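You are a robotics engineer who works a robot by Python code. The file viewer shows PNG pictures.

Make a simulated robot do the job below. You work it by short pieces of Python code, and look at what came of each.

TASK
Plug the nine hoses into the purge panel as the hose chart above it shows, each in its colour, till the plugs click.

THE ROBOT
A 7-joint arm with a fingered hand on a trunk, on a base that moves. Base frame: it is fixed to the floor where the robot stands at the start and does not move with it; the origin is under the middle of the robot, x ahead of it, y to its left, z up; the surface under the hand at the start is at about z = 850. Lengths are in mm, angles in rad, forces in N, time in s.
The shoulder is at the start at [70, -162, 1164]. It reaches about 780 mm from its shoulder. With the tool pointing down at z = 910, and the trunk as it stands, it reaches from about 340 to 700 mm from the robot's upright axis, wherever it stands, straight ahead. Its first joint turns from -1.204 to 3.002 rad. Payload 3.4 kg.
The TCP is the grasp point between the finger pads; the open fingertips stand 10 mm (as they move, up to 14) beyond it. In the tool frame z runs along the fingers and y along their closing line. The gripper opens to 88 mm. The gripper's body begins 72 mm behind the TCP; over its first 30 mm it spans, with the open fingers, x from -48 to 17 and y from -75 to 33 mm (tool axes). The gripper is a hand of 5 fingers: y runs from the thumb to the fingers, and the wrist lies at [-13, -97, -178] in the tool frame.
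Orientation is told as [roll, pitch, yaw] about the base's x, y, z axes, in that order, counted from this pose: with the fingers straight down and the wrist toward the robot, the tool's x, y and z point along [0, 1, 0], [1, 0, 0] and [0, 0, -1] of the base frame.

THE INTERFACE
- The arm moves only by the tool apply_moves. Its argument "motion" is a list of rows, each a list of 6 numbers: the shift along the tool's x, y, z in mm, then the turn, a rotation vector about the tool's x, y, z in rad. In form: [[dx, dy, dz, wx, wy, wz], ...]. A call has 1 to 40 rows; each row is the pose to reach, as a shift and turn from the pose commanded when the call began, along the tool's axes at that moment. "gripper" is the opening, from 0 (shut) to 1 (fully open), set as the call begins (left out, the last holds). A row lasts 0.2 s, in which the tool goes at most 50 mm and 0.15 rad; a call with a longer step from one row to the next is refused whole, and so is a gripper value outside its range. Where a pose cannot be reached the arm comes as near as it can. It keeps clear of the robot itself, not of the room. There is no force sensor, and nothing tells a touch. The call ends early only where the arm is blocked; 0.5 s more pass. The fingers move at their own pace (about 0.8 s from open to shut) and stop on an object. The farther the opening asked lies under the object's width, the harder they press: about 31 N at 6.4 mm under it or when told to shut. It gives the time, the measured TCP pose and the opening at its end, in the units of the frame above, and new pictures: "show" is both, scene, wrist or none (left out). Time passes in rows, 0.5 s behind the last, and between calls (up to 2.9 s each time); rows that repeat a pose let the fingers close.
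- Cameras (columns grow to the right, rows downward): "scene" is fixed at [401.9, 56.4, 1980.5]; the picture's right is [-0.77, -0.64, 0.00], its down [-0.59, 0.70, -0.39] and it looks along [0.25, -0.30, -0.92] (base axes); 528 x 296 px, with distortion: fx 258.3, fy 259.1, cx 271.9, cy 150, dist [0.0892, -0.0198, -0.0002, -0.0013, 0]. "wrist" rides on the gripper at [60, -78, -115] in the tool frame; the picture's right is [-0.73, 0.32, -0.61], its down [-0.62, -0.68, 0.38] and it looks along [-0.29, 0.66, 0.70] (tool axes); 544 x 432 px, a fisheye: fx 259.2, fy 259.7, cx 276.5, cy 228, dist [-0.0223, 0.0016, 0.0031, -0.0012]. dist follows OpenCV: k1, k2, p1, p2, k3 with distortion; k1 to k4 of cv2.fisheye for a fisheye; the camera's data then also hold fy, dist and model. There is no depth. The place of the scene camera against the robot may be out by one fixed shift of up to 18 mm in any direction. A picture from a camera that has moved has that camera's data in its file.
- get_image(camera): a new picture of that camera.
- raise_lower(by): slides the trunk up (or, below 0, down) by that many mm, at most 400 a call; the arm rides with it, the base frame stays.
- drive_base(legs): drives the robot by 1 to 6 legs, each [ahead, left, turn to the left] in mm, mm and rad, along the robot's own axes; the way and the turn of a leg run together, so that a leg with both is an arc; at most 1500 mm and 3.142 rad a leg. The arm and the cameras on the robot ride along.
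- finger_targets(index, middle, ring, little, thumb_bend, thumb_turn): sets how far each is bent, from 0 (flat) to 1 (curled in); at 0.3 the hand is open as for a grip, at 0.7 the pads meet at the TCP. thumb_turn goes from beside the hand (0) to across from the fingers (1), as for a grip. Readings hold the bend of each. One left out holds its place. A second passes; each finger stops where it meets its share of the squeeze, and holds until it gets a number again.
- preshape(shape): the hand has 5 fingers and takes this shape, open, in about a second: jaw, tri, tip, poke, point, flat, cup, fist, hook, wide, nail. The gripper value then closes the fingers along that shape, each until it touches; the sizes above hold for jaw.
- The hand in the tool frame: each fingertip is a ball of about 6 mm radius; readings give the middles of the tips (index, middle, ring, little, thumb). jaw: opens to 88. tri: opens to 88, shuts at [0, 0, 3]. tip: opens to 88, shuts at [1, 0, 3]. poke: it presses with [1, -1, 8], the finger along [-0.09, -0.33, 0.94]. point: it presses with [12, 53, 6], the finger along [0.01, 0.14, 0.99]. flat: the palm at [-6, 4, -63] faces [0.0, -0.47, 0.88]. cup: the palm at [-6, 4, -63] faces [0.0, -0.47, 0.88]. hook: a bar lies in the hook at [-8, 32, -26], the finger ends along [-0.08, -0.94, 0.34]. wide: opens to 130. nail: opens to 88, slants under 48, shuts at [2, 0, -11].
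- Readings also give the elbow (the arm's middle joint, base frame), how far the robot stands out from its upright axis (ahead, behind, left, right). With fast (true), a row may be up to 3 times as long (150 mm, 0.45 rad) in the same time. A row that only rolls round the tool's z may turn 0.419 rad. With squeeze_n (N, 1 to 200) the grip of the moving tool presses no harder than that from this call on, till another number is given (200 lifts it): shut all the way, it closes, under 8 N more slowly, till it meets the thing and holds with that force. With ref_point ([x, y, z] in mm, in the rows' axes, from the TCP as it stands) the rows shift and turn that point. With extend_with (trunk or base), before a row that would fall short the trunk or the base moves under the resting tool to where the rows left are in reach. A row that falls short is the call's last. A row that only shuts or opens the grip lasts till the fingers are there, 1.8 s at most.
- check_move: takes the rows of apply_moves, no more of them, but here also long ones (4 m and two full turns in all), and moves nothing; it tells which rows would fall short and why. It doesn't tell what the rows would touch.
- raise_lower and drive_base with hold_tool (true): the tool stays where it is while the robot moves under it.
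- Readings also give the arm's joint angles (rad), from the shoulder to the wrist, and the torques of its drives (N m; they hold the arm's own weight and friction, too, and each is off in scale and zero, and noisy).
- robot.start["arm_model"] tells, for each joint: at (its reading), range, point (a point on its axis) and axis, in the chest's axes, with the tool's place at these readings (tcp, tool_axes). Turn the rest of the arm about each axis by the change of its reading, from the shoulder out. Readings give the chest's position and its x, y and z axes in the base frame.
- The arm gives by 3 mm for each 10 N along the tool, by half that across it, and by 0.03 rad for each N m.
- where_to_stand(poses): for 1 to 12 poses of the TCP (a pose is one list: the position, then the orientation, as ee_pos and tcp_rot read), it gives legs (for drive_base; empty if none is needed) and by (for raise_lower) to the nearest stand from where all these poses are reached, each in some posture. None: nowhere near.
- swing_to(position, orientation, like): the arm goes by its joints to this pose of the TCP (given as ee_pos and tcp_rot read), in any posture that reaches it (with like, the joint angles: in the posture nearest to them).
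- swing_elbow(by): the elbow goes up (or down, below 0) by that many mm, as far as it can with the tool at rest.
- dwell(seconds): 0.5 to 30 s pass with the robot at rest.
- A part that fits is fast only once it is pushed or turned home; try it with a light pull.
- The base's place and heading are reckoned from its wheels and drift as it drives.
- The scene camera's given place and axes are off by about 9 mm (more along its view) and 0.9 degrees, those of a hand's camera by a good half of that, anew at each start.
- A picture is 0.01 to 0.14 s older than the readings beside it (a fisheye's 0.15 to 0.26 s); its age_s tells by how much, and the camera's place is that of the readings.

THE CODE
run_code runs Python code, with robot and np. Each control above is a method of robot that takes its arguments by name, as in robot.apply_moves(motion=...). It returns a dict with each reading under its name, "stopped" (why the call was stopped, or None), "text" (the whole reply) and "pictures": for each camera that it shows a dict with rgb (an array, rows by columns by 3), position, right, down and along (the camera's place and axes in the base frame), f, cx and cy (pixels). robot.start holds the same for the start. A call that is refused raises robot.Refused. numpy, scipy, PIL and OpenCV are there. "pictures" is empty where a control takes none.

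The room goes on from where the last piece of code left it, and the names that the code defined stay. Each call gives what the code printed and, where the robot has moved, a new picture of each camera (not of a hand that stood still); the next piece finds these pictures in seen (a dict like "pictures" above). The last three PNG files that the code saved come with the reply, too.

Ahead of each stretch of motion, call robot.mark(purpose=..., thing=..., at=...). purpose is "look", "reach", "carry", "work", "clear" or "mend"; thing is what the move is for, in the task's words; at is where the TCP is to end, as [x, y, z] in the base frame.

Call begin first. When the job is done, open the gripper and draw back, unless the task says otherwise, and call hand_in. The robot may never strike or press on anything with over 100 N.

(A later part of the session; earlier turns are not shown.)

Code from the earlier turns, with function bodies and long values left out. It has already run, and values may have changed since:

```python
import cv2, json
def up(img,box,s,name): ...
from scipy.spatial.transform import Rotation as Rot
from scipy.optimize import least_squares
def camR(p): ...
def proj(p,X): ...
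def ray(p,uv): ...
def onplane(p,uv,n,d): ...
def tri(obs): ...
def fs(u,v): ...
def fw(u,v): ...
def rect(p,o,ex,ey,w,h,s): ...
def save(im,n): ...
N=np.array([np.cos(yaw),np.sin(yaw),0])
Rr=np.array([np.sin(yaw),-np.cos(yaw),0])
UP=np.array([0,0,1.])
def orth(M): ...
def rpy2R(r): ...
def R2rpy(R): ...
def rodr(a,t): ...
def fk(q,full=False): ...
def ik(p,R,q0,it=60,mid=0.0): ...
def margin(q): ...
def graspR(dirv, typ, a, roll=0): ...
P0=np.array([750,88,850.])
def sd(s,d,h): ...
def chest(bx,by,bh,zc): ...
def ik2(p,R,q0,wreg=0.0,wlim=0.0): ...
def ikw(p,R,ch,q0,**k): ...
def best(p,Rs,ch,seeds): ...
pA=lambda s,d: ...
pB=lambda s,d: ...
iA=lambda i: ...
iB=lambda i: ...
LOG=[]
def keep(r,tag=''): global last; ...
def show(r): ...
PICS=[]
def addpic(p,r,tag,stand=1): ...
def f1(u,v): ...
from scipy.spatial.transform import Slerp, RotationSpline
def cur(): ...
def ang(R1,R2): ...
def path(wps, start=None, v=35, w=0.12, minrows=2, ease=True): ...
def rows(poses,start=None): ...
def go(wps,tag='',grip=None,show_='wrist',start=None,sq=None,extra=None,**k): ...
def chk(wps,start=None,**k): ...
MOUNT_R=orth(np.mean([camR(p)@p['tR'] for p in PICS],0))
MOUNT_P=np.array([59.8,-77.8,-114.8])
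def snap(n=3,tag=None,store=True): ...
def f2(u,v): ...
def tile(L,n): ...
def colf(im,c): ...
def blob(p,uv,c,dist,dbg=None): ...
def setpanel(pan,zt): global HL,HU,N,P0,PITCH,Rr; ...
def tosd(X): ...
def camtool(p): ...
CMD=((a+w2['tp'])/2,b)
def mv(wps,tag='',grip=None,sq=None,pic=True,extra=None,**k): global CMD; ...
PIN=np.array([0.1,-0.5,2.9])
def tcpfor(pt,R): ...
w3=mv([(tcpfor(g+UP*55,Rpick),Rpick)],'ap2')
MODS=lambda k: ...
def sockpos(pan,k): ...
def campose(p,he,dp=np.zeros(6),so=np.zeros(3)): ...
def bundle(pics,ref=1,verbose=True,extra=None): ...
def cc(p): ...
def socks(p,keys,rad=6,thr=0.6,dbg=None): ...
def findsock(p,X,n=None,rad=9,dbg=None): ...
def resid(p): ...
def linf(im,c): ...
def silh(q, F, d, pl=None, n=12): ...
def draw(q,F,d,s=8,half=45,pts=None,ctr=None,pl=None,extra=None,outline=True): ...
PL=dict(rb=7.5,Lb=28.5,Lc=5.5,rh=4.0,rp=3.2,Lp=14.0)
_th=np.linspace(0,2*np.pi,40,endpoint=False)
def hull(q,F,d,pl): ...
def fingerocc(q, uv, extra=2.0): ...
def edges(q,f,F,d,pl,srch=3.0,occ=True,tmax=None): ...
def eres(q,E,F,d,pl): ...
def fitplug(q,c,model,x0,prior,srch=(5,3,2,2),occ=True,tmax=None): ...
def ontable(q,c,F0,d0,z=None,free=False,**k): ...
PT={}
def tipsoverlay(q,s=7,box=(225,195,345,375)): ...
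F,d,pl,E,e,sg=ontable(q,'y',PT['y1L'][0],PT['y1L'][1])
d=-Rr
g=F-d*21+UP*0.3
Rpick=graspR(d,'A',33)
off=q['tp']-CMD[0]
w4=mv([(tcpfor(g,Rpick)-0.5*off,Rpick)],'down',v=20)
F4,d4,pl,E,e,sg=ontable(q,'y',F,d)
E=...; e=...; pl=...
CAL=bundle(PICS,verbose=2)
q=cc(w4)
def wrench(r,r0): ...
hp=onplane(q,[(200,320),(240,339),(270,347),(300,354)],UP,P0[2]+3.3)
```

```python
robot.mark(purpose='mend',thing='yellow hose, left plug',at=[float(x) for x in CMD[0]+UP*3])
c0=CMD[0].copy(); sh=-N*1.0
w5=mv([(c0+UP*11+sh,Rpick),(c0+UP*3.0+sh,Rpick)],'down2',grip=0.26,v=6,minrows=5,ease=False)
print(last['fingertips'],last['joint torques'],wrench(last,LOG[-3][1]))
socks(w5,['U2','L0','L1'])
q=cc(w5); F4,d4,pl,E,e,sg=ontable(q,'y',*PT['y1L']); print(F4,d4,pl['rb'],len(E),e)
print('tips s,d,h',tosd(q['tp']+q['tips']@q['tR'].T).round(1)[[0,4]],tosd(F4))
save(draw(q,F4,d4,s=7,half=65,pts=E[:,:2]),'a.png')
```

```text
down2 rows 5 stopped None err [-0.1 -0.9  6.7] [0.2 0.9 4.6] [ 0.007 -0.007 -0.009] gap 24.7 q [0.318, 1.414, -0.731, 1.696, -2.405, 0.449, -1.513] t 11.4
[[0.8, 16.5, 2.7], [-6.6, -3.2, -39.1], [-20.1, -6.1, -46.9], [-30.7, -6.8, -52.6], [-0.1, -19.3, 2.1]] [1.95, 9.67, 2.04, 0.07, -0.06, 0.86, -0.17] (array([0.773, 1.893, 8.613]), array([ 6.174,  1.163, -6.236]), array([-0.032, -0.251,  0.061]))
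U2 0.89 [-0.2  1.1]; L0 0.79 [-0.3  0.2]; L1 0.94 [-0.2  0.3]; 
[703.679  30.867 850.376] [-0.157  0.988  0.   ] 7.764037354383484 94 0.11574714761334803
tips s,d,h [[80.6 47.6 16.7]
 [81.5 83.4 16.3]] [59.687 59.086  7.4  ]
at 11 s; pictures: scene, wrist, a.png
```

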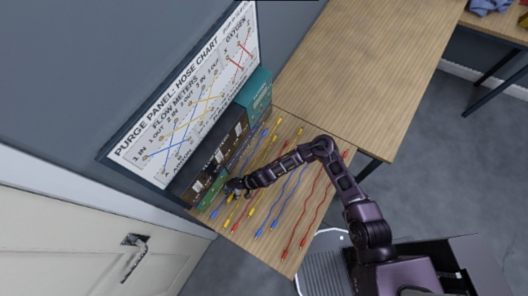

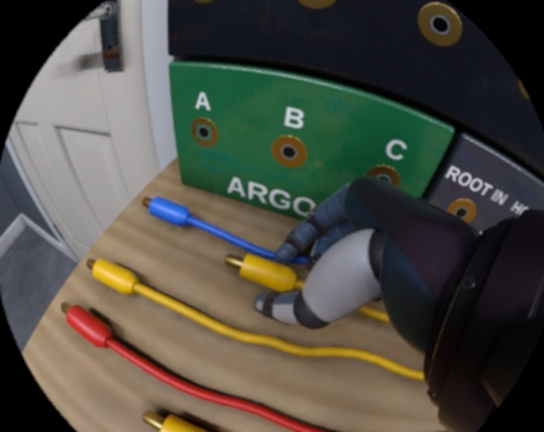

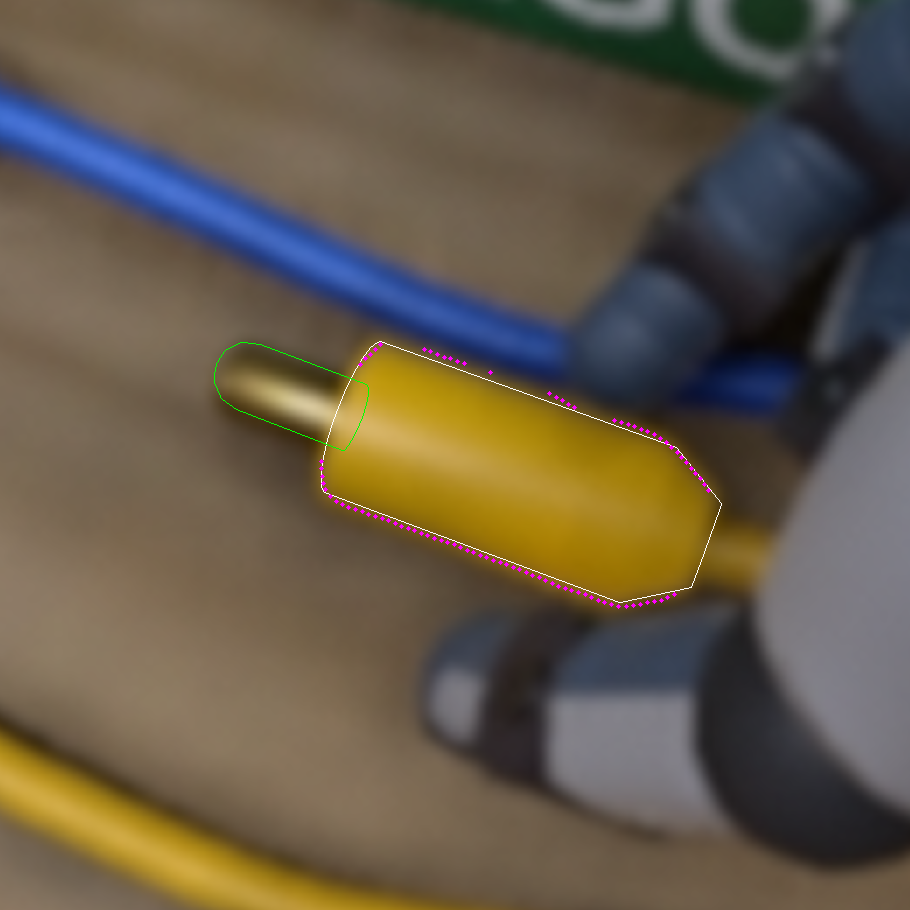

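```python
TIPOBS=[(PICS[1]['tips'][4],(225+128/6,195+922/6)),(PICS[1]['tips'][0],(225+433/6,195+145/6)),(w3['tips'][0],(225+(1090-720)/6,195+306/6)),(w3['tips'][4],(225+(945-720)/6,195+680/6))]
VIEW=np.array([-0.29,0.656,0.697])
def toolcam(he):
    Rc=MOUNT_R@Rot.from_rotvec(he[3:]).as_matrix().T
    q=dict(PICS[0]); q['position']=MOUNT_P+he[:3]; q['right'],q['down'],q['along']=Rc; q['tp']=np.zeros(3); q['tR']=np.eye(3); return q
def tipres(he):
    return ((proj(toolcam(he),[a for a,b in TIPOBS])-np.array([b for a,b in TIPOBS]))/1.2).ravel()
def bundle(pics,ref=1,verbose=True,extra=tipres):
    pics=[p for p in pics if p.get('obs')]
    names=sorted({k for p in pics for k in p['obs'] if k[0] in 'byr'}); stands=sorted({p['stand'] for p in pics}-{ref})
    pts0=[]
    for k in names:
        p=[p for p in pics if k in p['obs']][-1]; pts0.append(onplane(p,p['obs'][k],UP,855)[0][:2])
    x0=np.r_[CAL['he'],CAL['pan'][:6],CAL['zp'],np.ravel([CAL['so'].get(s,np.zeros(3)) for s in stands]),np.zeros(6*len(pics)),np.ravel(pts0)]
    a=13; b=a+3*len(stands); c=b+6*len(pics)
    def un(x): return x[:6],x[6:12],x[12],dict(zip(stands,x[a:b].reshape(-1,3))),x[b:c].reshape(-1,6),dict(zip(names,x[c:].reshape(-1,2)))
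    def res(x,det=False):
        he,pan,zp,so,dp,pts=un(x); al=he[:3]@VIEW; out=[(he[:3]-al*VIEW)/4.0,[al/9],he[3:]/0.007,[(zp-857.4)/8]]; D=[]
        for s in so.values(): out.append(s/[10,10,0.015])
        for p,d in zip(pics,dp):
            out.append(d/[.7,.7,.7,.0015,.0015,.0015]); q=campose(p,he,d,so.get(p['stand'],np.zeros(3)))
            ks=list(p['obs']); X=np.array([sockpos(pan,k) if k[0] in 'UL' else np.r_[pts[k],zp] for k in ks])
            e=proj(q,X)-np.array([p['obs'][k] for k in ks]); sg=np.array([0.2 if k[0] in 'UL' else 0.35 for k in ks])
            out.append((e/sg[:,None]).ravel())
            if det: D.append((p['tag'],len(ks),round(float(np.sqrt((e**2).mean())),2),d[:3].round(1),(d[3:]*1000).round(1)))
        if extra: out.append(extra(he))
        return D if det else np.concatenate(out)
    r=least_squares(res,x0,loss='soft_l1',f_scale=2,x_scale='jac',max_nfev=20); cov=np.linalg.inv(r.jac.T@r.jac); sg=np.sqrt(np.diag(cov))
    he,pan,zp,so,dp,pts=un(r.x)
    if verbose:
        print('he',he[:3].round(1),(he[3:]*1000).round(1),'+-',sg[:3].round(1),(sg[3:6]*1000).round(1)); print('pan',pan.round(3),'+-',sg[6:12].round(2)); print('plug z',zp.round(1),sg[12].round(1),'stands',so)
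        if verbose>1:
            for d in res(r.x,True)[-8:]: print(*d)
    for p,d in zip(pics,dp): p['dp']=d
    return dict(he=he,pan=pan,zp=zp,so=so,pts=pts,dp=dp)
for k in ['b1L','y2L','r1L']:
    Fk,dk,pl,E,e,sg=ontable(q,k[0],*PT[k]); print(k,Fk.round(1),PT[k][0].round(1))
    if k!='b1L': w5['obs'][k]=proj(q,Fk-dk*17)[0]
CAL=bundle(PICS,verbose=2); setpanel(CAL['pan'],CAL['zp']-7.4); print(tipres(CAL['he']).round(1))
q=cc(w5); F4,d4,pl,E,e,sg=ontable(q,'y',onplane(q,proj(cc(w5),F4),UP,CAL['zp'])[0]+[-4,0,0],d4); print(F4,d4,pl['rb'],len(E),e)
print('tips s,d,h',tosd(q['tp']+q['tips']@q['tR'].T).round(1)[[0,4]],tosd(F4))
save(np.hstack([tipsoverlay(cc(PICS[1]),5),tipsoverlay(cc(w5),5)]),'a.png')
```

```text
b1L [708.5 121.7 850.4] [709.9 120.8 850.6]
y2L [641.1 112.7 850.4] [642.3 112.7 850.6]
r1L [604.8 101.6 850.4] [605.7 101.8 850.6]
he [ 3.7 -3.3 -2.2] [ 6.  -3.6 13. ] +- [0.8 0.8 1.3] [1.8 0.9 3.5]
pan [749.08   99.403 904.949   0.177  64.422 105.59 ] +- [1.07 0.64 1.54 0.   0.15 0.28]
plug z 853.7 1.6 stands {0: array([-3.984,  7.054,  0.007])}
start 33 0.1 [-0.   0.   0.5] [ 1.5 -0.9  0.1]
drive 15 0.11 [ 0.3  0.1 -0.2] [-0.2 -0.  -0.4]
ap1 9 0.1 [-0.3 -1.1 -0.5] [ 0.3  0.8 -1.2]
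ap2 9 0.11 [ 0.6  0.6 -0.1] [-0.5  0.  -0.1]
down 7 0.2 [-0.2  0.3  0. ] [-0.4 -0.2  3.7]
down2 5 0.08 [-0.3 -0.2  0.3] [-1.2  0.1 -0.8]
[ 0.5  0.1  0.2 -0.7 -0.8  0.2 -0.6 -0.1]
[702.099  30.404 853.691] [-0.121  0.993  0.   ] 7.745844112750731 89 0.17216137468756187
tips s,d,h [[80.5 45.5 13.7]
 [81.4 81.3 13.3]] [59.657 58.388  7.4  ]
at 11 s; pictures: a.png
```

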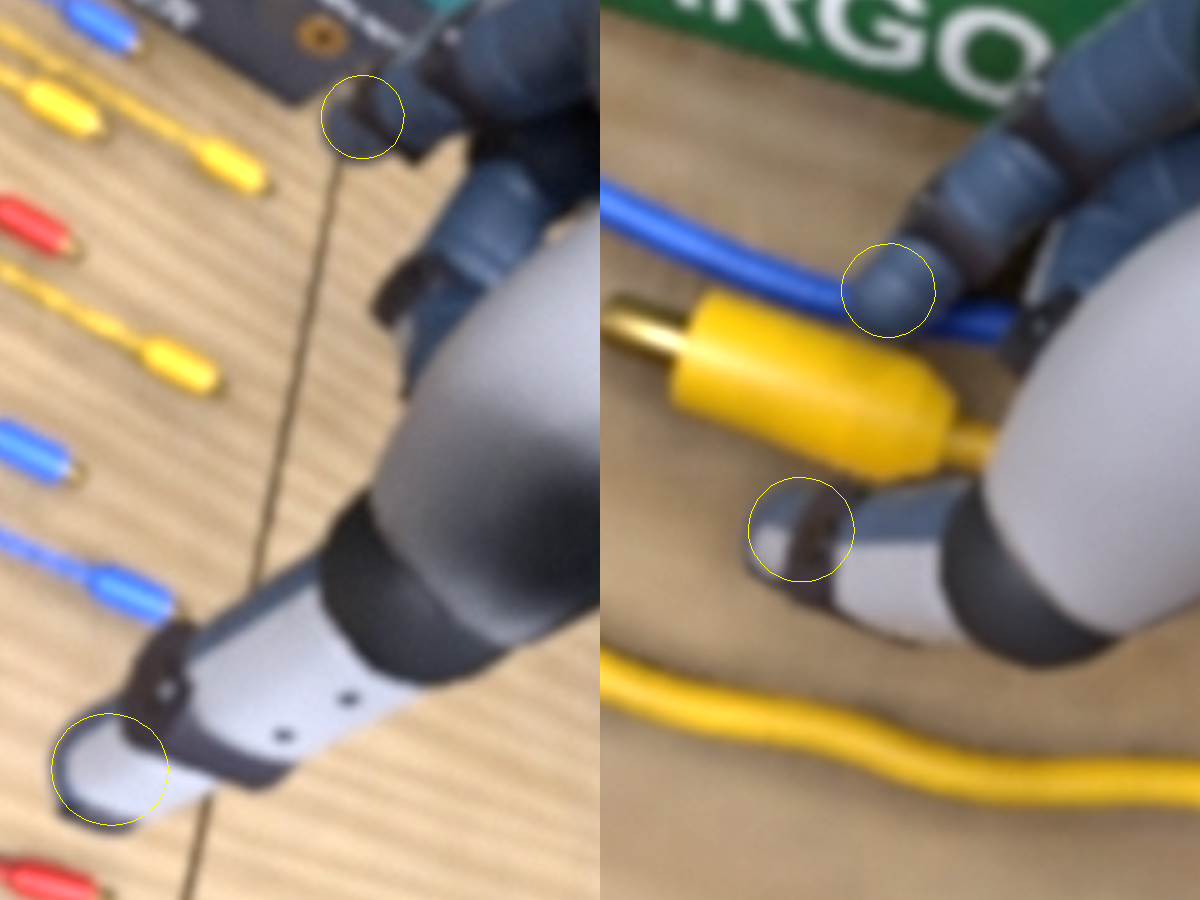

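```python
print(tosd(onplane(q,[(245,243),(262,250),(275,255),(305,261)],UP,P0[2]+3.3)).round(1))
pin=CMD[0]+CMD[1]@PIN
Rpick=graspR(-Rr,'A',27)
pin2=pin+UP*1.0+N*1.5+Rr*1.5
w6=mv([(tcpfor(pin2,Rpick),Rpick)],'down3',grip=0.225,v=6,w=0.05,minrows=3,ease=False)
print(last['fingertips'],last['joint torques'],wrench(last,LOG[-4][1]))
socks(w6,['U2','L0','L1'])
q=cc(w6); F4,d4,pl,E,e,sg=ontable(q,'y',F4,d4); print(F4,d4,pl['rb'],len(E),e)
print('tips s,d,h',tosd(q['tp']+q['tips']@q['tR'].T).round(1)[[0,4]],tosd(F4))
save(draw(q,F4,d4,s=6,half=65,pts=E[:,:2]),'a.png')
```

```text
[[52.2 39.9  3.3]
 [65.4 40.9  3.3]
 [75.1 41.4  3.3]
 [95.9 38.3  3.3]]
down3 rows 3 stopped None err [-0.3  1.8  1.6] [-1.  1.  1.] [ 0.005  0.002 -0.002] gap 18.1 q [0.386, 1.389, -0.745, 1.71, -2.372, 0.599, -1.614] t 12.5
[[0.3, 12.2, 1.8], [-6.9, -3.3, -44.3], [-20.4, -5.9, -49.9], [-29.6, -6.0, -54.3], [0.8, -11.3, 1.1]] [6.16, 10.31, 4.45, 0.37, -0.16, 0.29, -0.15] (array([-2.   , -2.461,  3.103]), array([-0.423, -2.389, -3.715]), array([-0.498,  0.421, -0.161]))
U2 0.9 [-0.1  0. ]; L0 0.77 [-0.2  1.1]; L1 0.94 [-0.2  0.7]; 
[702.11   30.101 853.691] [-0.147  0.989  0.   ] 7.642931930523932 50 0.12851083627842996
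tips s,d,h [[81.7 48.8 10.7]
 [81.6 72.3 11.6]] [59.957 58.431  7.4  ]
at 13 s; pictures: scene, wrist, a.png
```

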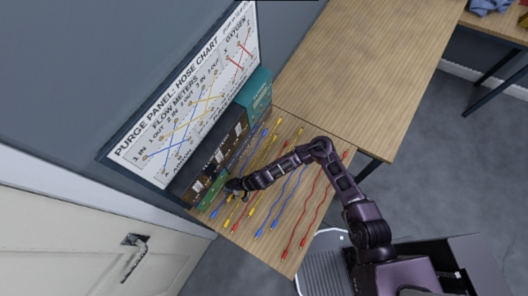

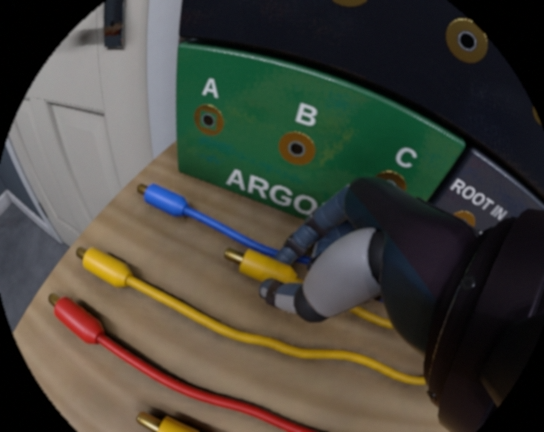

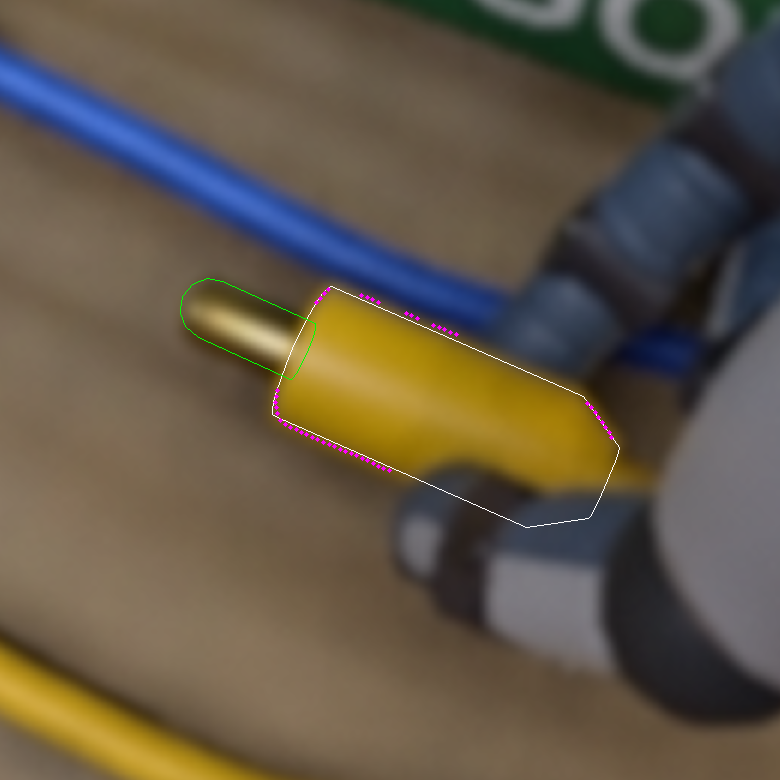

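```python
robot.mark(purpose='reach',thing='yellow hose, left plug',at=[float(x) for x in CMD[0]-UP*2])
w7=mv([(CMD[0]-UP*2,Rpick)],'close',grip=0,sq=5,minrows=3,ease=False)
print(last['fingertips'],last['joint torques'],wrench(last,LOG[-2][1]))
socks(w7,['U2','L0','L1'])
q=cc(w7); F7,d7,pl,E,e,sg=ontable(q,'y',F4,d4); print('in tool',q['tR'].T@(F7-q['tp']),q['tR'].T@d7,pl['rb'],len(E),e)
a=draw(q,F7,d7,s=6,half=55,pts=E[:,:2])
robot.mark(purpose='carry',thing='yellow hose, left plug',at=[float(x) for x in sd(5*PITCH,45,HL)])
w8=mv([(CMD[0]+UP*25+Rr*3,Rpick),(CMD[0]+UP*60+Rr*30-N*20,Rpick)],'lift',grip=0,sq=200,v=22)
print(last['fingertips'],last['joint torques'])
q8=cc(w8); Ft=q['tR'].T@(F7-q['tp']); dt=q['tR'].T@d7
b=draw(q8,q8['tp']+q8['tR']@Ft,q8['tR']@dt,s=6,half=55)
save(np.hstack([a,b]),'a.png')
```

```text
close rows 3 stopped None err [-0.5  1.4  3.7] [-0.6  0.2  3.4] [ 0.006  0.002 -0.002] gap 16.2 q [0.386, 1.388, -0.745, 1.709, -2.372, 0.597, -1.614] t 13.3
[[0.8, 12.1, 2.4], [-7.4, -1.7, -46.9], [-21.3, -5.2, -52.6], [-30.9, -5.3, -58.1], [1.1, -11.4, 2.3]] [3.88, 9.43, 3.25, 0.52, -0.22, 0.29, -0.17] (array([1.317, 0.619, 4.333]), array([ 2.332,  1.415, -3.668]), array([ 0.61 , -0.44 ,  0.222]))
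U2 0.9 [0.7 0.8]; L0 0.79 [0.7 0.5]; L1 0.94 [0.7 0.5]; 
in tool [18.513  3.449 15.273] [0.887 0.054 0.459] 7.5054869530064865 41 0.07226764528684271
lift rows 5 stopped None err [-1.5  0.8  0.2] [-2.4 -0.5 -0.7] [ 0.004  0.004 -0.002] gap 13.1 q [0.358, 1.646, -0.759, 1.888, -2.292, 0.539, -1.506] t 15.0
[[1.5, 12.3, 2.4], [-7.9, -1.6, -49.3], [-20.8, -3.3, -55.0], [-31.5, -5.2, -59.7], [1.0, -9.3, 1.0]] [5.34, 11.66, 5.37, 0.19, -0.25, -0.09, -0.12]
at 15 s; pictures: scene, wrist, a.png
```

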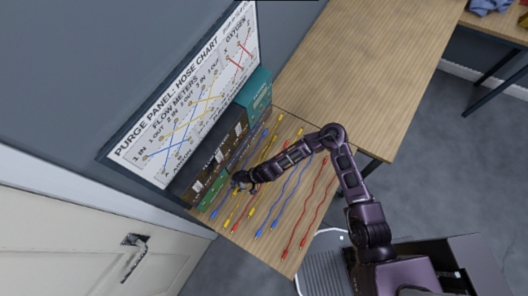

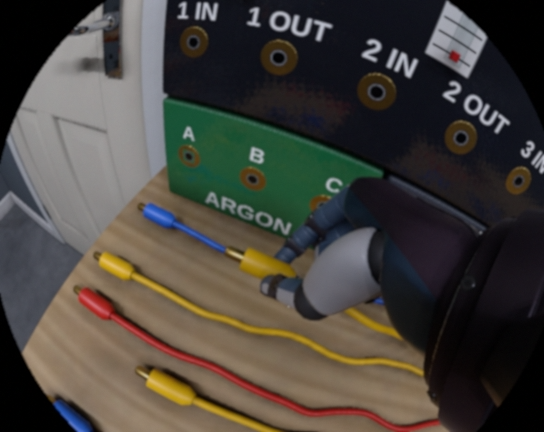

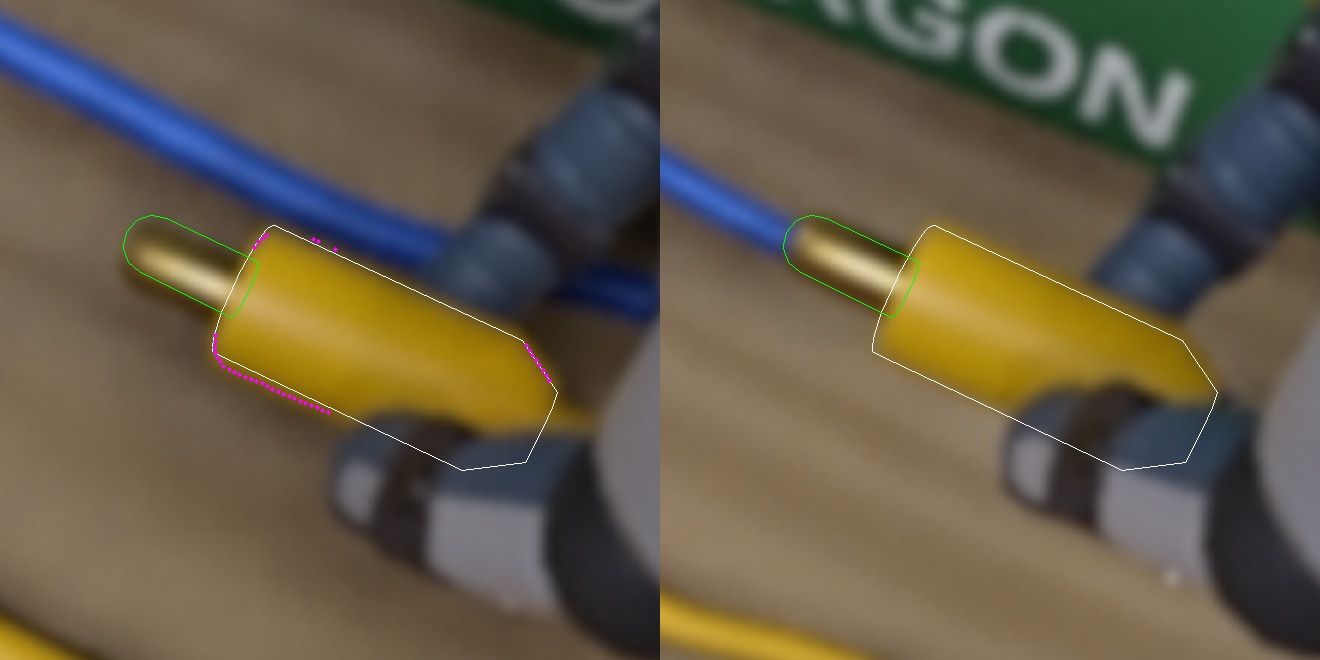

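```python
def eres(q,E,F,d,pl):
    H=hull(q,F,d,pl); h=H[cv2.convexHull(H.astype(np.float32),returnPoints=False)[:,0]]
    T=np.roll(h,-1,0)-h; L=np.linalg.norm(T,axis=1); k=L>1e-6; h,T,L=h[k],T[k],L[k]; n=np.c_[T[:,1],-T[:,0]]/L[:,None]
    if np.mean(np.sum((h-h.mean(0))*n,1))<0: n=-n
    return -(E[:,:2]@n.T-np.sum(h*n,1)).max(1)
import inspect
ZT=850.0
def extra2(he): return tipres(he)*0.7
def bundle(pics,ref=1,verbose=True,extra=extra2):
    pics=[p for p in pics if p.get('obs')]
    names=sorted({k for p in pics for k in p['obs'] if k[0] in 'byr'}); stands=sorted({p['stand'] for p in pics}-{ref})
    pts0=[]
    for k in names:
        p=[p for p in pics if k in p['obs']][-1]; pts0.append(onplane(p,p['obs'][k],UP,855)[0][:2])
    x0=np.r_[CAL['he'],CAL['pan'][:6],CAL['zp'],np.ravel([CAL['so'].get(s,np.zeros(3)) for s in stands]),np.ravel([p.get('dp',np.zeros(6)) for p in pics]),np.ravel(pts0)]
    a=13; b=a+3*len(stands); c=b+6*len(pics)
    def un(x): return x[:6],x[6:12],x[12],dict(zip(stands,x[a:b].reshape(-1,3))),x[b:c].reshape(-1,6),dict(zip(names,x[c:].reshape(-1,2)))
    def picres(p,x,d):
        he,pan,zp,so,dp,pts=un(x); q=campose(p,he,d,so.get(p['stand'],np.zeros(3)))
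        ks=list(p['obs']); X=np.array([sockpos(pan,k) if k[0] in 'UL' else np.r_[pts[k],zp] for k in ks])
        e=proj(q,X)-np.array([p['obs'][k] for k in ks]); sg=np.array([0.2 if k[0] in 'UL' else 0.4 for k in ks])
        return e,np.r_[d/[.7,.7,.7,.002,.002,.002],(e/sg[:,None]).ravel()]
    def glob(x):
        he,pan,zp,so,dp,pts=un(x); al=he[:3]@VIEW
        return np.concatenate([(he[:3]-al*VIEW)/4.0,[al/9],he[3:]/0.007,[(zp-857.4)/0.8],extra(he)]+[s/[10,10,0.015] for s in so.values()])
    def res(x): return np.concatenate([glob(x)]+[picres(p,x,d)[1] for p,d in zip(pics,un(x)[4])])
    sp=np.zeros((len(res(x0)),len(x0)),bool); i=len(glob(x0)); sp[:i,:b]=True
    for j,p in enumerate(pics):
        n=6+2*len(p['obs']); sp[i:i+n,:b]=True; sp[i:i+n,b+6*j:b+6*j+6]=True
        for m,k in enumerate(p['obs']):
            if k[0] in 'byr': t=c+2*names.index(k); sp[i+6+2*m:i+8+2*m,t:t+2]=True
        i+=n
    from scipy.optimize._numdiff import approx_derivative, group_columns
    from scipy.sparse import csr_matrix
    spm=csr_matrix(sp); gr=group_columns(spm)
    jac=lambda x:approx_derivative(res,x,method='2-point',abs_step=1e-6,sparsity=(spm,gr)).toarray()
    r=least_squares(res,x0,jac,loss='soft_l1',f_scale=2,x_scale='jac',max_nfev=15); cov=np.linalg.inv(r.jac.T@r.jac); sg=np.sqrt(np.diag(cov))
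    he,pan,zp,so,dp,pts=un(r.x)
    if verbose:
        print('he',he[:3].round(1),(he[3:]*1000).round(1),'+-',sg[:3].round(1),(sg[3:6]*1000).round(1)); print('pan',pan.round(3),'+-',sg[6:12].round(2)); print('plug z',zp.round(1),sg[12].round(1),'stands',so)
        if verbose>1:
            for p,d in list(zip(pics,dp))[-verbose:]: print(p['tag'],len(p['obs']),round(float(np.sqrt((picres(p,r.x,d)[0]**2).mean())),2),d[:3].round(1),(d[3:]*1000).round(1))
    for p,d in zip(pics,dp): p['dp']=d
    return dict(he=he,pan=pan,zp=zp,so=so,pts=pts,dp=dp)
socks(w8,['U0','U1','U2','U3','U4','L0','L1'])
q8=cc(w8)
for k in ['y2L','r1L','y3L']:
    X=np.r_[CAL['pts'][k],CAL['zp']]; Fk,dk,pl,E,e,sg=ontable(q8,k[0],X-Rr*17,-Rr); w8['obs'][k]=proj(q8,Fk-dk*17)[0]; print(k,Fk.round(1),len(E),round(e,2),round(pl['rb'],2))
CAL=bundle(PICS,verbose=9); setpanel(CAL['pan'],CAL['zp']-7.4)
def dirA(a,yw,typ='A'):
    # plug direction in the tool frame: tilt a, yaw out of the pinch plane
    s=1 if typ=='A' else -1
    return np.array([s*np.cos(a)*np.cos(yw),np.sin(yw),np.sin(a)*np.cos(yw)])
def inhand(p,c,typ,x0,sig=(3,0.12,0.06,4,3),tmax=None,srch=(6,3,2,2)):
    # x = [y offset at the pinch, tilt, yaw, grip length from front face, drop of the axis under the pinch]
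    q=toolcam(CAL['he']); q['rgb']=p['rgb']; q['tips']=np.array([[0.5,12.5,2.8]]*4+[[0.3,-12.5,2.8]]); x0=np.array(x0,float)
    def model(x):
        d=dirA(x[1],x[2],typ); s=1 if typ=='A' else -1; dn=np.array([-s*np.sin(x[1]),0,np.cos(x[1])])
        return np.array([0.5,x[0],2.8])+dn*x[4]+d*x[3],d,PL
    x,E,e,sg=fitplug(q,c,model,x0,lambda x:(x-x0)/np.array(sig),srch=srch,tmax=tmax)
    F,d,_=model(x); return x,F,d,E,e,sg,q
ims=[]
for p in (w7,w8):
    x,F,d,E,e,sg,qt=inhand(p,'y','A',[0,np.radians(27),0,21,0],sig=(1.0,0.12,0.05,4,3)); print(x,np.degrees(x[1:3]),len(E),e,sg); ims.append(draw(qt,F,d,s=6,half=55,pts=E[:,:2]))
q=cc(w7); F7,d7,pl,E,e,sg=ontable(q,'y',F7+[-2,0,0],d7); print('on table, in tool',q['tR'].T@(F7-q['tp']),q['tR'].T@d7,pl['rb'],len(E),e)
save(np.hstack(ims),'a.png')
```

```text
U0 0.84 [0.1 0.9]; U1 0.79 [0.7 1.1]; U2 0.72 [1.  1.3]; U3 0.86 [0.9 1.3]; U4 0.87 [0.6 1.1]; L0 0.8 [0.  1.1]; L1 0.94 [0.2 1.1]; 
y2L [637.9 111.5 853.7] 74 0.14 7.29
r1L [601.2 100.4 853.7] 78 0.16 7.44
y3L [590.9  10.4 853.7] 103 0.13 7.38
he [ 3.7 -3.2 -2.2] [ 5.9 -3.5 12.8] +- [0.8 1.  1.4] [1.9 0.9 3.8]
pan [749.185  99.281 904.952   0.178  64.437 105.64 ] +- [1.13 0.65 1.53 0.   0.14 0.26]
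plug z 854.4 1.5 stands {0: array([-3.976,  6.955,  0.008])}
start 33 0.21 [-0.  -0.   0.5] [ 1.4 -1.1  0.1]
drive 15 0.12 [ 0.4 -0.1 -0.3] [-0.9 -0.1 -0.1]
ap1 9 0.1 [-0.3 -1.2 -0.5] [-0.3  1.1 -1.4]
ap2 9 0.1 [ 0.5  0.4 -0.1] [-0.7  0.4  0.4]
down 7 0.22 [-0.3  0.1  0.1] [-0.3  0.3  4.2]
down2 5 0.08 [-0.3 -0.3  0.3] [-1.6  0.4 -1.2]
down3 3 0.09 [0.3 0.1 0.3] [ 2.5  0.5 -0.2]
close 3 0.05 [-0.1  0.3  0.2] [0.2 0.  0.5]
lift 10 0.11 [0.7 0.7 0.3] [ 0.1 -0.8 -0.3]
[ 0.259  0.41   0.006 21.427 -0.075] [23.508  0.342] 44 0.12997593310910815 [0.647 0.054 0.033 0.16  0.952]
[ 3.698  0.462  0.023 21.485  3.573] [26.486  1.324] 62 0.08162596789847498 [0.61  0.041 0.03  0.178 0.833]
on table, in tool [18.563  3.046 14.698] [0.887 0.058 0.459] 7.848612023265999 44 0.17779397528340724
at 15 s; pictures: a.png
```

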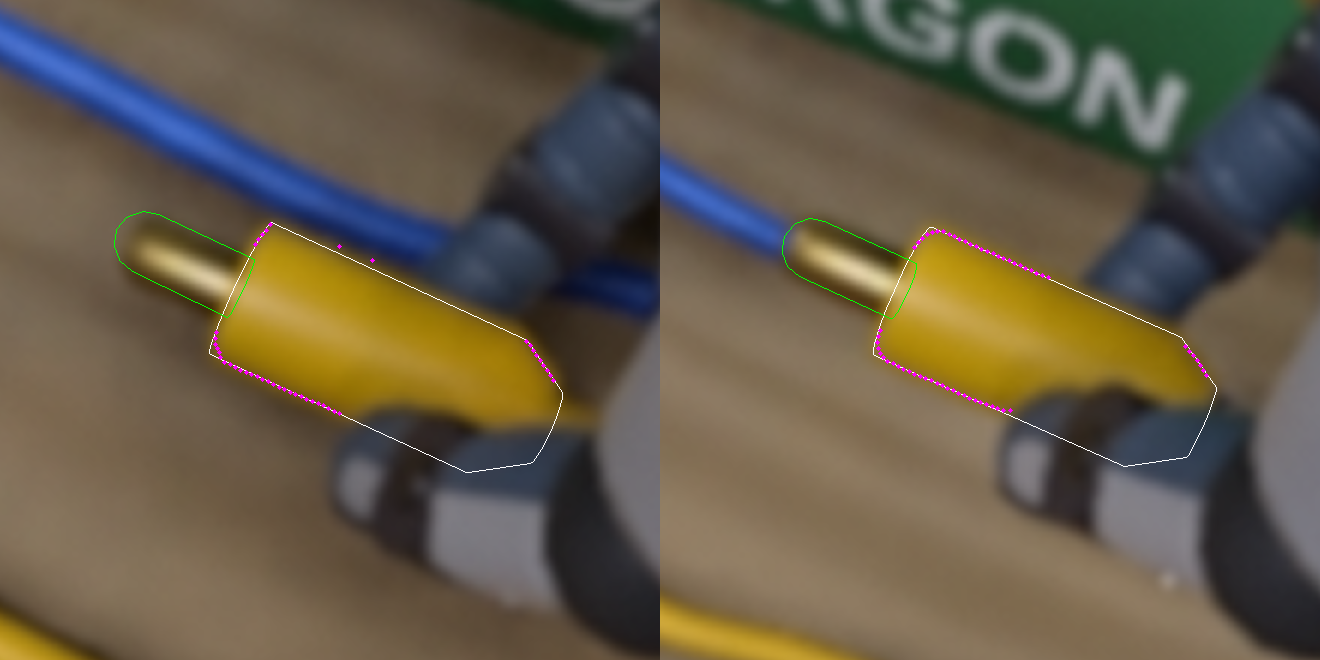

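```python
src_prior=0.15
def extra2(he):
    return np.r_[tipres(he)*0.4]
_b=bundle
import types
def hard_extra(he): return np.r_[tipres(he)*0.4,np.ones(6)*(he[:3]@VIEW+8.6)/0.8]
bundle.__defaults__=(1,True,hard_extra)
CAL=bundle(PICS,verbose=9); setpanel(CAL['pan'],CAL['zp']-7.4)
x,Ft,dt,E,e,sg,qt=inhand(w8,'y','A',[1,np.radians(27),0,21,0.5],sig=(1.0,0.12,0.05,4,1.5)); print(x,np.degrees(x[1:3]),len(E),e,sg)
def alignR(dt,typ,roll):
    a=np.degrees(np.arcsin(dt[2])); R=graspR(N,typ,a,roll); v=R@dt; ax=np.cross(v,N); s=np.linalg.norm(ax)
    return (rodr(ax/s,np.arcsin(s))@R) if s>1e-9 else R
def chestnow(): return np.array(last['chest position']),orth(np.array(last['chest axes']).T)
def inspose(k,Ft,dt,typ,roll,gap):
    R=alignR(dt,typ,roll); return sockpos(CAL['pan'],k)-N*gap-R@Ft,R
for roll in (-15,0,15,30):
    p,R=inspose('L5',Ft,dt,'A',roll,0); print(roll,ikw(p,R,chestnow(),last['joint angles'],wreg=0.01,wlim=0.05),tosd(p+R@np.array([-13,-97,-178])).round(0))
print(tosd(CMD[0]))
p,R=inspose('L5',Ft,dt,'A',10,32)
Rm=Slerp([0,1],Rot.from_matrix([CMD[1],R]))(0.6).as_matrix()
wps=[(sd(240,115,85),Rm),(p,R)]
chk(wps,start=CMD)
```

```text
he [ 3.7 -3.4 -2.5] [ 5.9 -3.5 12.7] +- [0.8 0.8 1. ] [2.  0.9 3.9]
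pan [749.241  99.164 905.061   0.178  64.459 105.697] +- [1.1  0.76 1.05 0.   0.15 0.27]
plug z 854.7 1.1 stands {0: array([-3.833,  6.802,  0.008])}
start 33 0.12 [ 0.  -0.1  0.5] [ 1.4 -1.1 -0.1]
drive 15 0.12 [ 0.5 -0.1 -0.3] [-0.9 -0.1  0. ]
ap1 9 0.1 [-0.2 -1.3 -0.5] [-0.2  1.1 -1.4]
ap2 9 0.1 [ 0.7  0.4 -0.2] [-0.8  0.8  0.5]
down 7 0.22 [-0.1  0.1  0. ] [-0.3  0.6  4.2]
down2 5 0.09 [-0.2 -0.3  0.3] [-1.7  0.6 -1.2]
down3 3 0.09 [0.5 0.1 0.2] [ 2.5  0.7 -0.3]
close 3 0.05 [0.  0.3 0.1] [0.1 0.3 0.4]
lift 10 0.11 [0.9 0.7 0.3] [ 0.2 -0.6 -0.3]
[ 3.26   0.467  0.03  21.335  3.032] [26.749  1.732] 61 0.06614547188665654 [0.632 0.045 0.032 0.18  0.863]
-15 (array([-0.956,  2.217, -0.117,  1.532, -1.965,  1.126, -0.088]), np.float64(0.05323500010333413), np.float64(0.0001841913240016417)) [187. 118. 186.]
0 (array([-0.712,  2.078, -0.202,  1.558, -1.947,  0.979, -0.184]), np.float64(0.021668108318942), np.float64(7.109274916188832e-05)) [225. 118. 216.]
15 (array([-0.292,  1.841, -0.34 ,  1.537, -1.929,  0.963, -0.41 ]), np.float64(0.014155379713774776), np.float64(5.080866760409271e-05)) [269. 118. 236.]
30 (array([ 0.382,  1.742, -0.86 ,  1.468, -1.752,  0.88 , -0.652]), np.float64(0.0013669751950159818), np.float64(1.0842575706942233e-05)) [317. 118. 244.]
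[113.791  80.679  68.018]
every row is in reach
fingertips at the last pose, as now bent (base frame): [[755.0, -237.0, 908.0], [724.0, -237.0, 952.0], [709.0, -238.0, 951.0], [698.0, -239.0, 950.0], [751.0, -217.0, 913.0]]
at 15 s; pictures: scene, wrist
```

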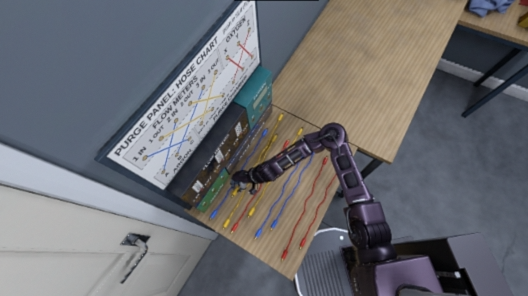

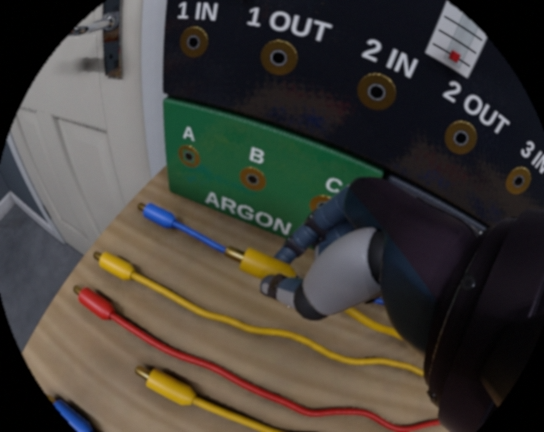

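```python
p,R=inspose('L5',Ft,dt,'A',20,34)
Rm=Slerp([0,1],Rot.from_matrix([CMD[1],R]))(0.6).as_matrix()
robot.mark(purpose='carry',thing='yellow hose, plug for TRAIL IN',at=[float(x) for x in p])
w9=mv([(sd(240,112,85),Rm),(p,R)],'pre L5',v=32,w=0.13)
dbg=[]; socks(w9,['U2','U3','U4','U5','U6','U7','L2','L3','L4','L5','L6','L7'],rad=8,dbg=dbg)
save(tile(dbg,6),'b.png')
x,Ft,dt,E,e,sg,qt=inhand(w9,'y','A',x,sig=(1.0,0.12,0.05,4,1.5)); print(x,np.degrees(x[1:3]),len(E),e,sg)
up(w9['rgb'],(60,60,420,432),3,'a.png')
```

```text
pre L5 rows 14 stopped None err [-1.5  1.3  0.7] [-3.2  1.1  1.2] [ 0.004  0.003 -0.005] gap 13.1 q [0.492, 1.787, -0.97, 1.714, -2.012, 1.056, -0.403] t 18.2
U2 0 None; U3 0 None; U4 0.81 [ 3.3 -4.7]; U5 0.76 [ 6.  -1.5]; U6 0.87 [6.1 0.4]; U7 0 None; L2 0 None; L3 0.91 [-0.2 -2.7]; L4 0.81 [ 1.5 -2. ]; L5 0.85 [ 2.9 -1.5]; L6 0.55 [ 4.  -0.9]; L7 0 None; 
[ 3.048  0.521  0.043 21.43   2.581] [29.852  2.449] 40 0.09613255615508365 [0.548 0.046 0.03  0.228 0.831]
at 18 s; pictures: scene, wrist, b.png, a.png
```

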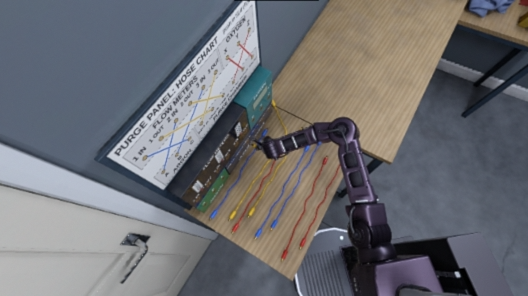

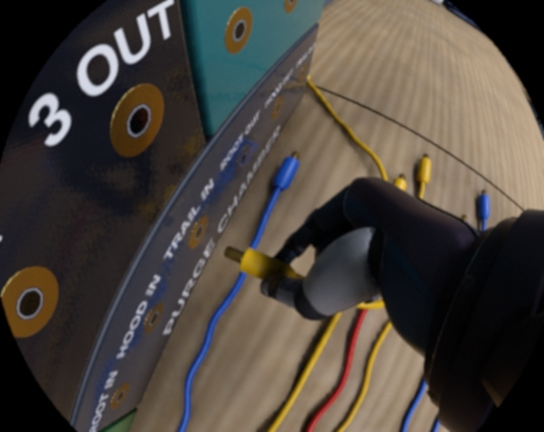

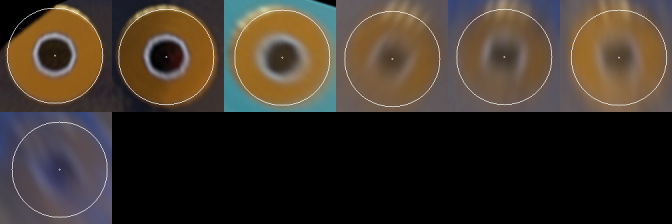

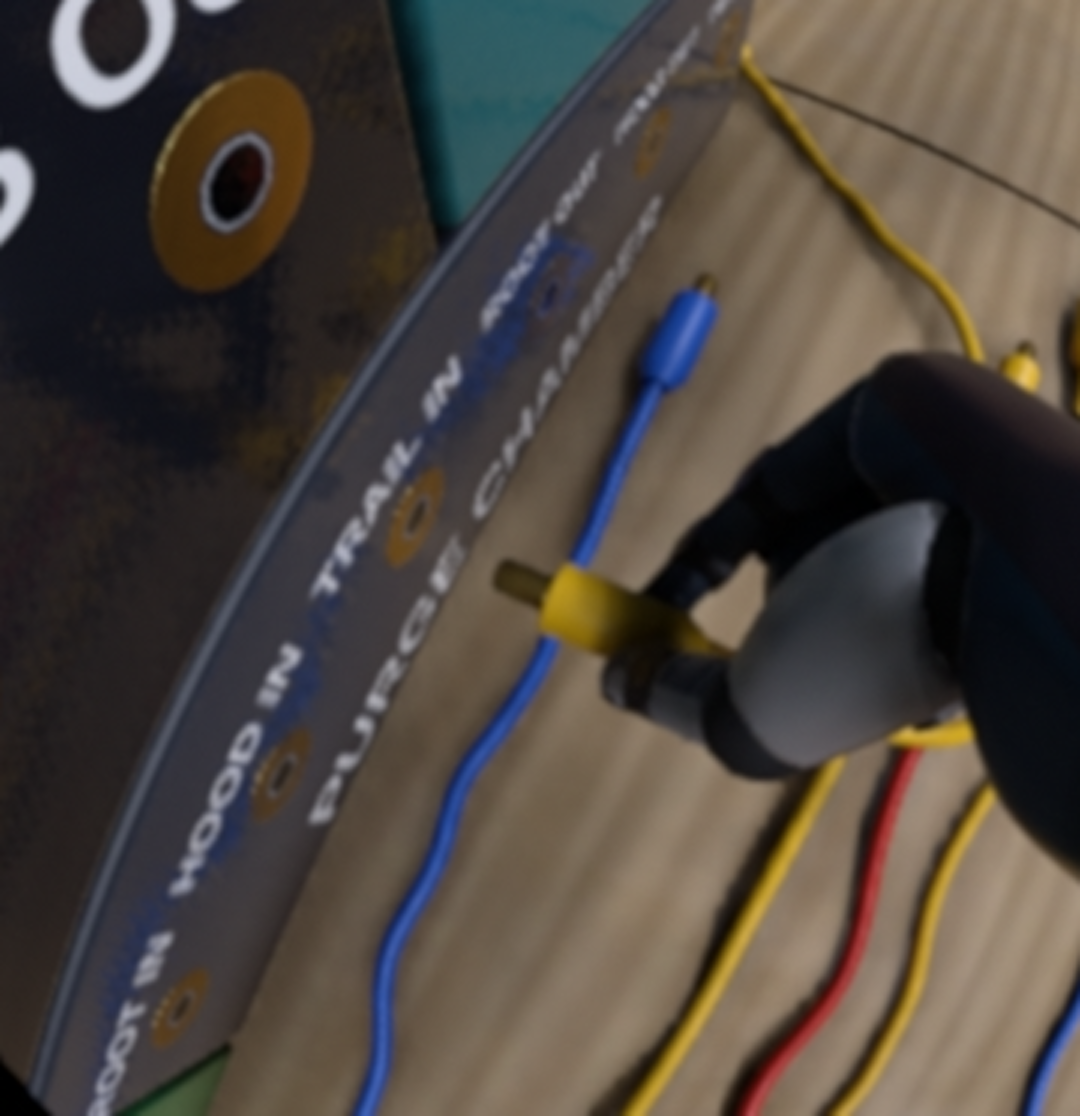

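```python
w9['obs'].pop('L6',None)
bundle.__defaults__=(1,True,extra2)
for _ in range(3): CAL=bundle(PICS,verbose=False)
CAL=bundle(PICS,verbose=11); setpanel(CAL['pan'],CAL['zp']-7.4); resid(w9)
x,Ft,dt,E,e,sg,qt=inhand(w9,'y','A',[1,np.radians(27),0,21.4,0.5],sig=(1.0,0.06,0.04,4,1.5)); print(x,np.degrees(x[1:3]),len(E),e,sg)
x8,*_=inhand(w8,'y','A',[1,np.radians(27),0,21.4,0.5],sig=(1.0,0.06,0.04,4,1.5)); print(x8,np.degrees(x8[1:3]))
save(np.hstack([draw(qt,Ft,dt,s=8,half=45,pts=E[:,:2]),draw(qt,_[0],_[1],s=8,half=45)]),'a.png')
up(seen['scene']['rgb'],(190,70,380,260),5,'b.png')
```

```text
he [ 3.7 -3.2 -2.6] [ 5.9 -3.3 12.7] +- [0.6 0.8 1.3] [1.6 0.8 3.1]
pan [749.304  98.95  905.248   0.176  64.439 105.557] +- [1.06 0.65 1.38 0.   0.13 0.23]
plug z 854.9 1.4 stands {0: array([-4.039,  6.618,  0.006])}
start 33 0.13 [-0.1 -0.   0.4] [ 1.3 -1.2  0.1]
drive 15 0.12 [ 0.4 -0.3 -0.3] [-0.9 -0.2 -1.4]
ap1 9 0.15 [-0.3 -1.4 -0.6] [-0.1  1.3 -2.2]
ap2 9 0.25 [ 0.5  0.3 -0.2] [-0.6  0.1 -0.6]
down 7 0.45 [-0.1  0.  -0. ] [-0.   0.   3.8]
down2 5 0.49 [-0.2 -0.4  0.3] [-1.3  0.1 -1.4]
down3 3 0.09 [0.4 0.  0.2] [ 2.9  0.5 -0.4]
close 3 0.05 [-0.1  0.2  0.1] [0.5 0.1 0.2]
lift 10 0.23 [0.6 0.6 0.2] [ 0.3 -1.1 -1.7]
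pre L5 6 0.15 [0.4 1.  0.6] [ 0.3 -0.2 14.2]
pre L5 {'U4': [-0.1, 0.1], 'U5': [0.2, -0.2], 'U6': [-0.2, 0.1], 'L3': [0.2, -0.0], 'L4': [0.0, -0.2], 'L5': [-0.1, 0.3]}
[ 2.296  0.528  0.054 21.082  1.169] [30.225  3.118] 41 0.11460138288737198 [0.707 0.057 0.039 0.236 1.061]
[ 3.615  0.459  0.022 21.3    3.19 ] [26.285  1.283]
at 18 s; pictures: a.png, b.png
```

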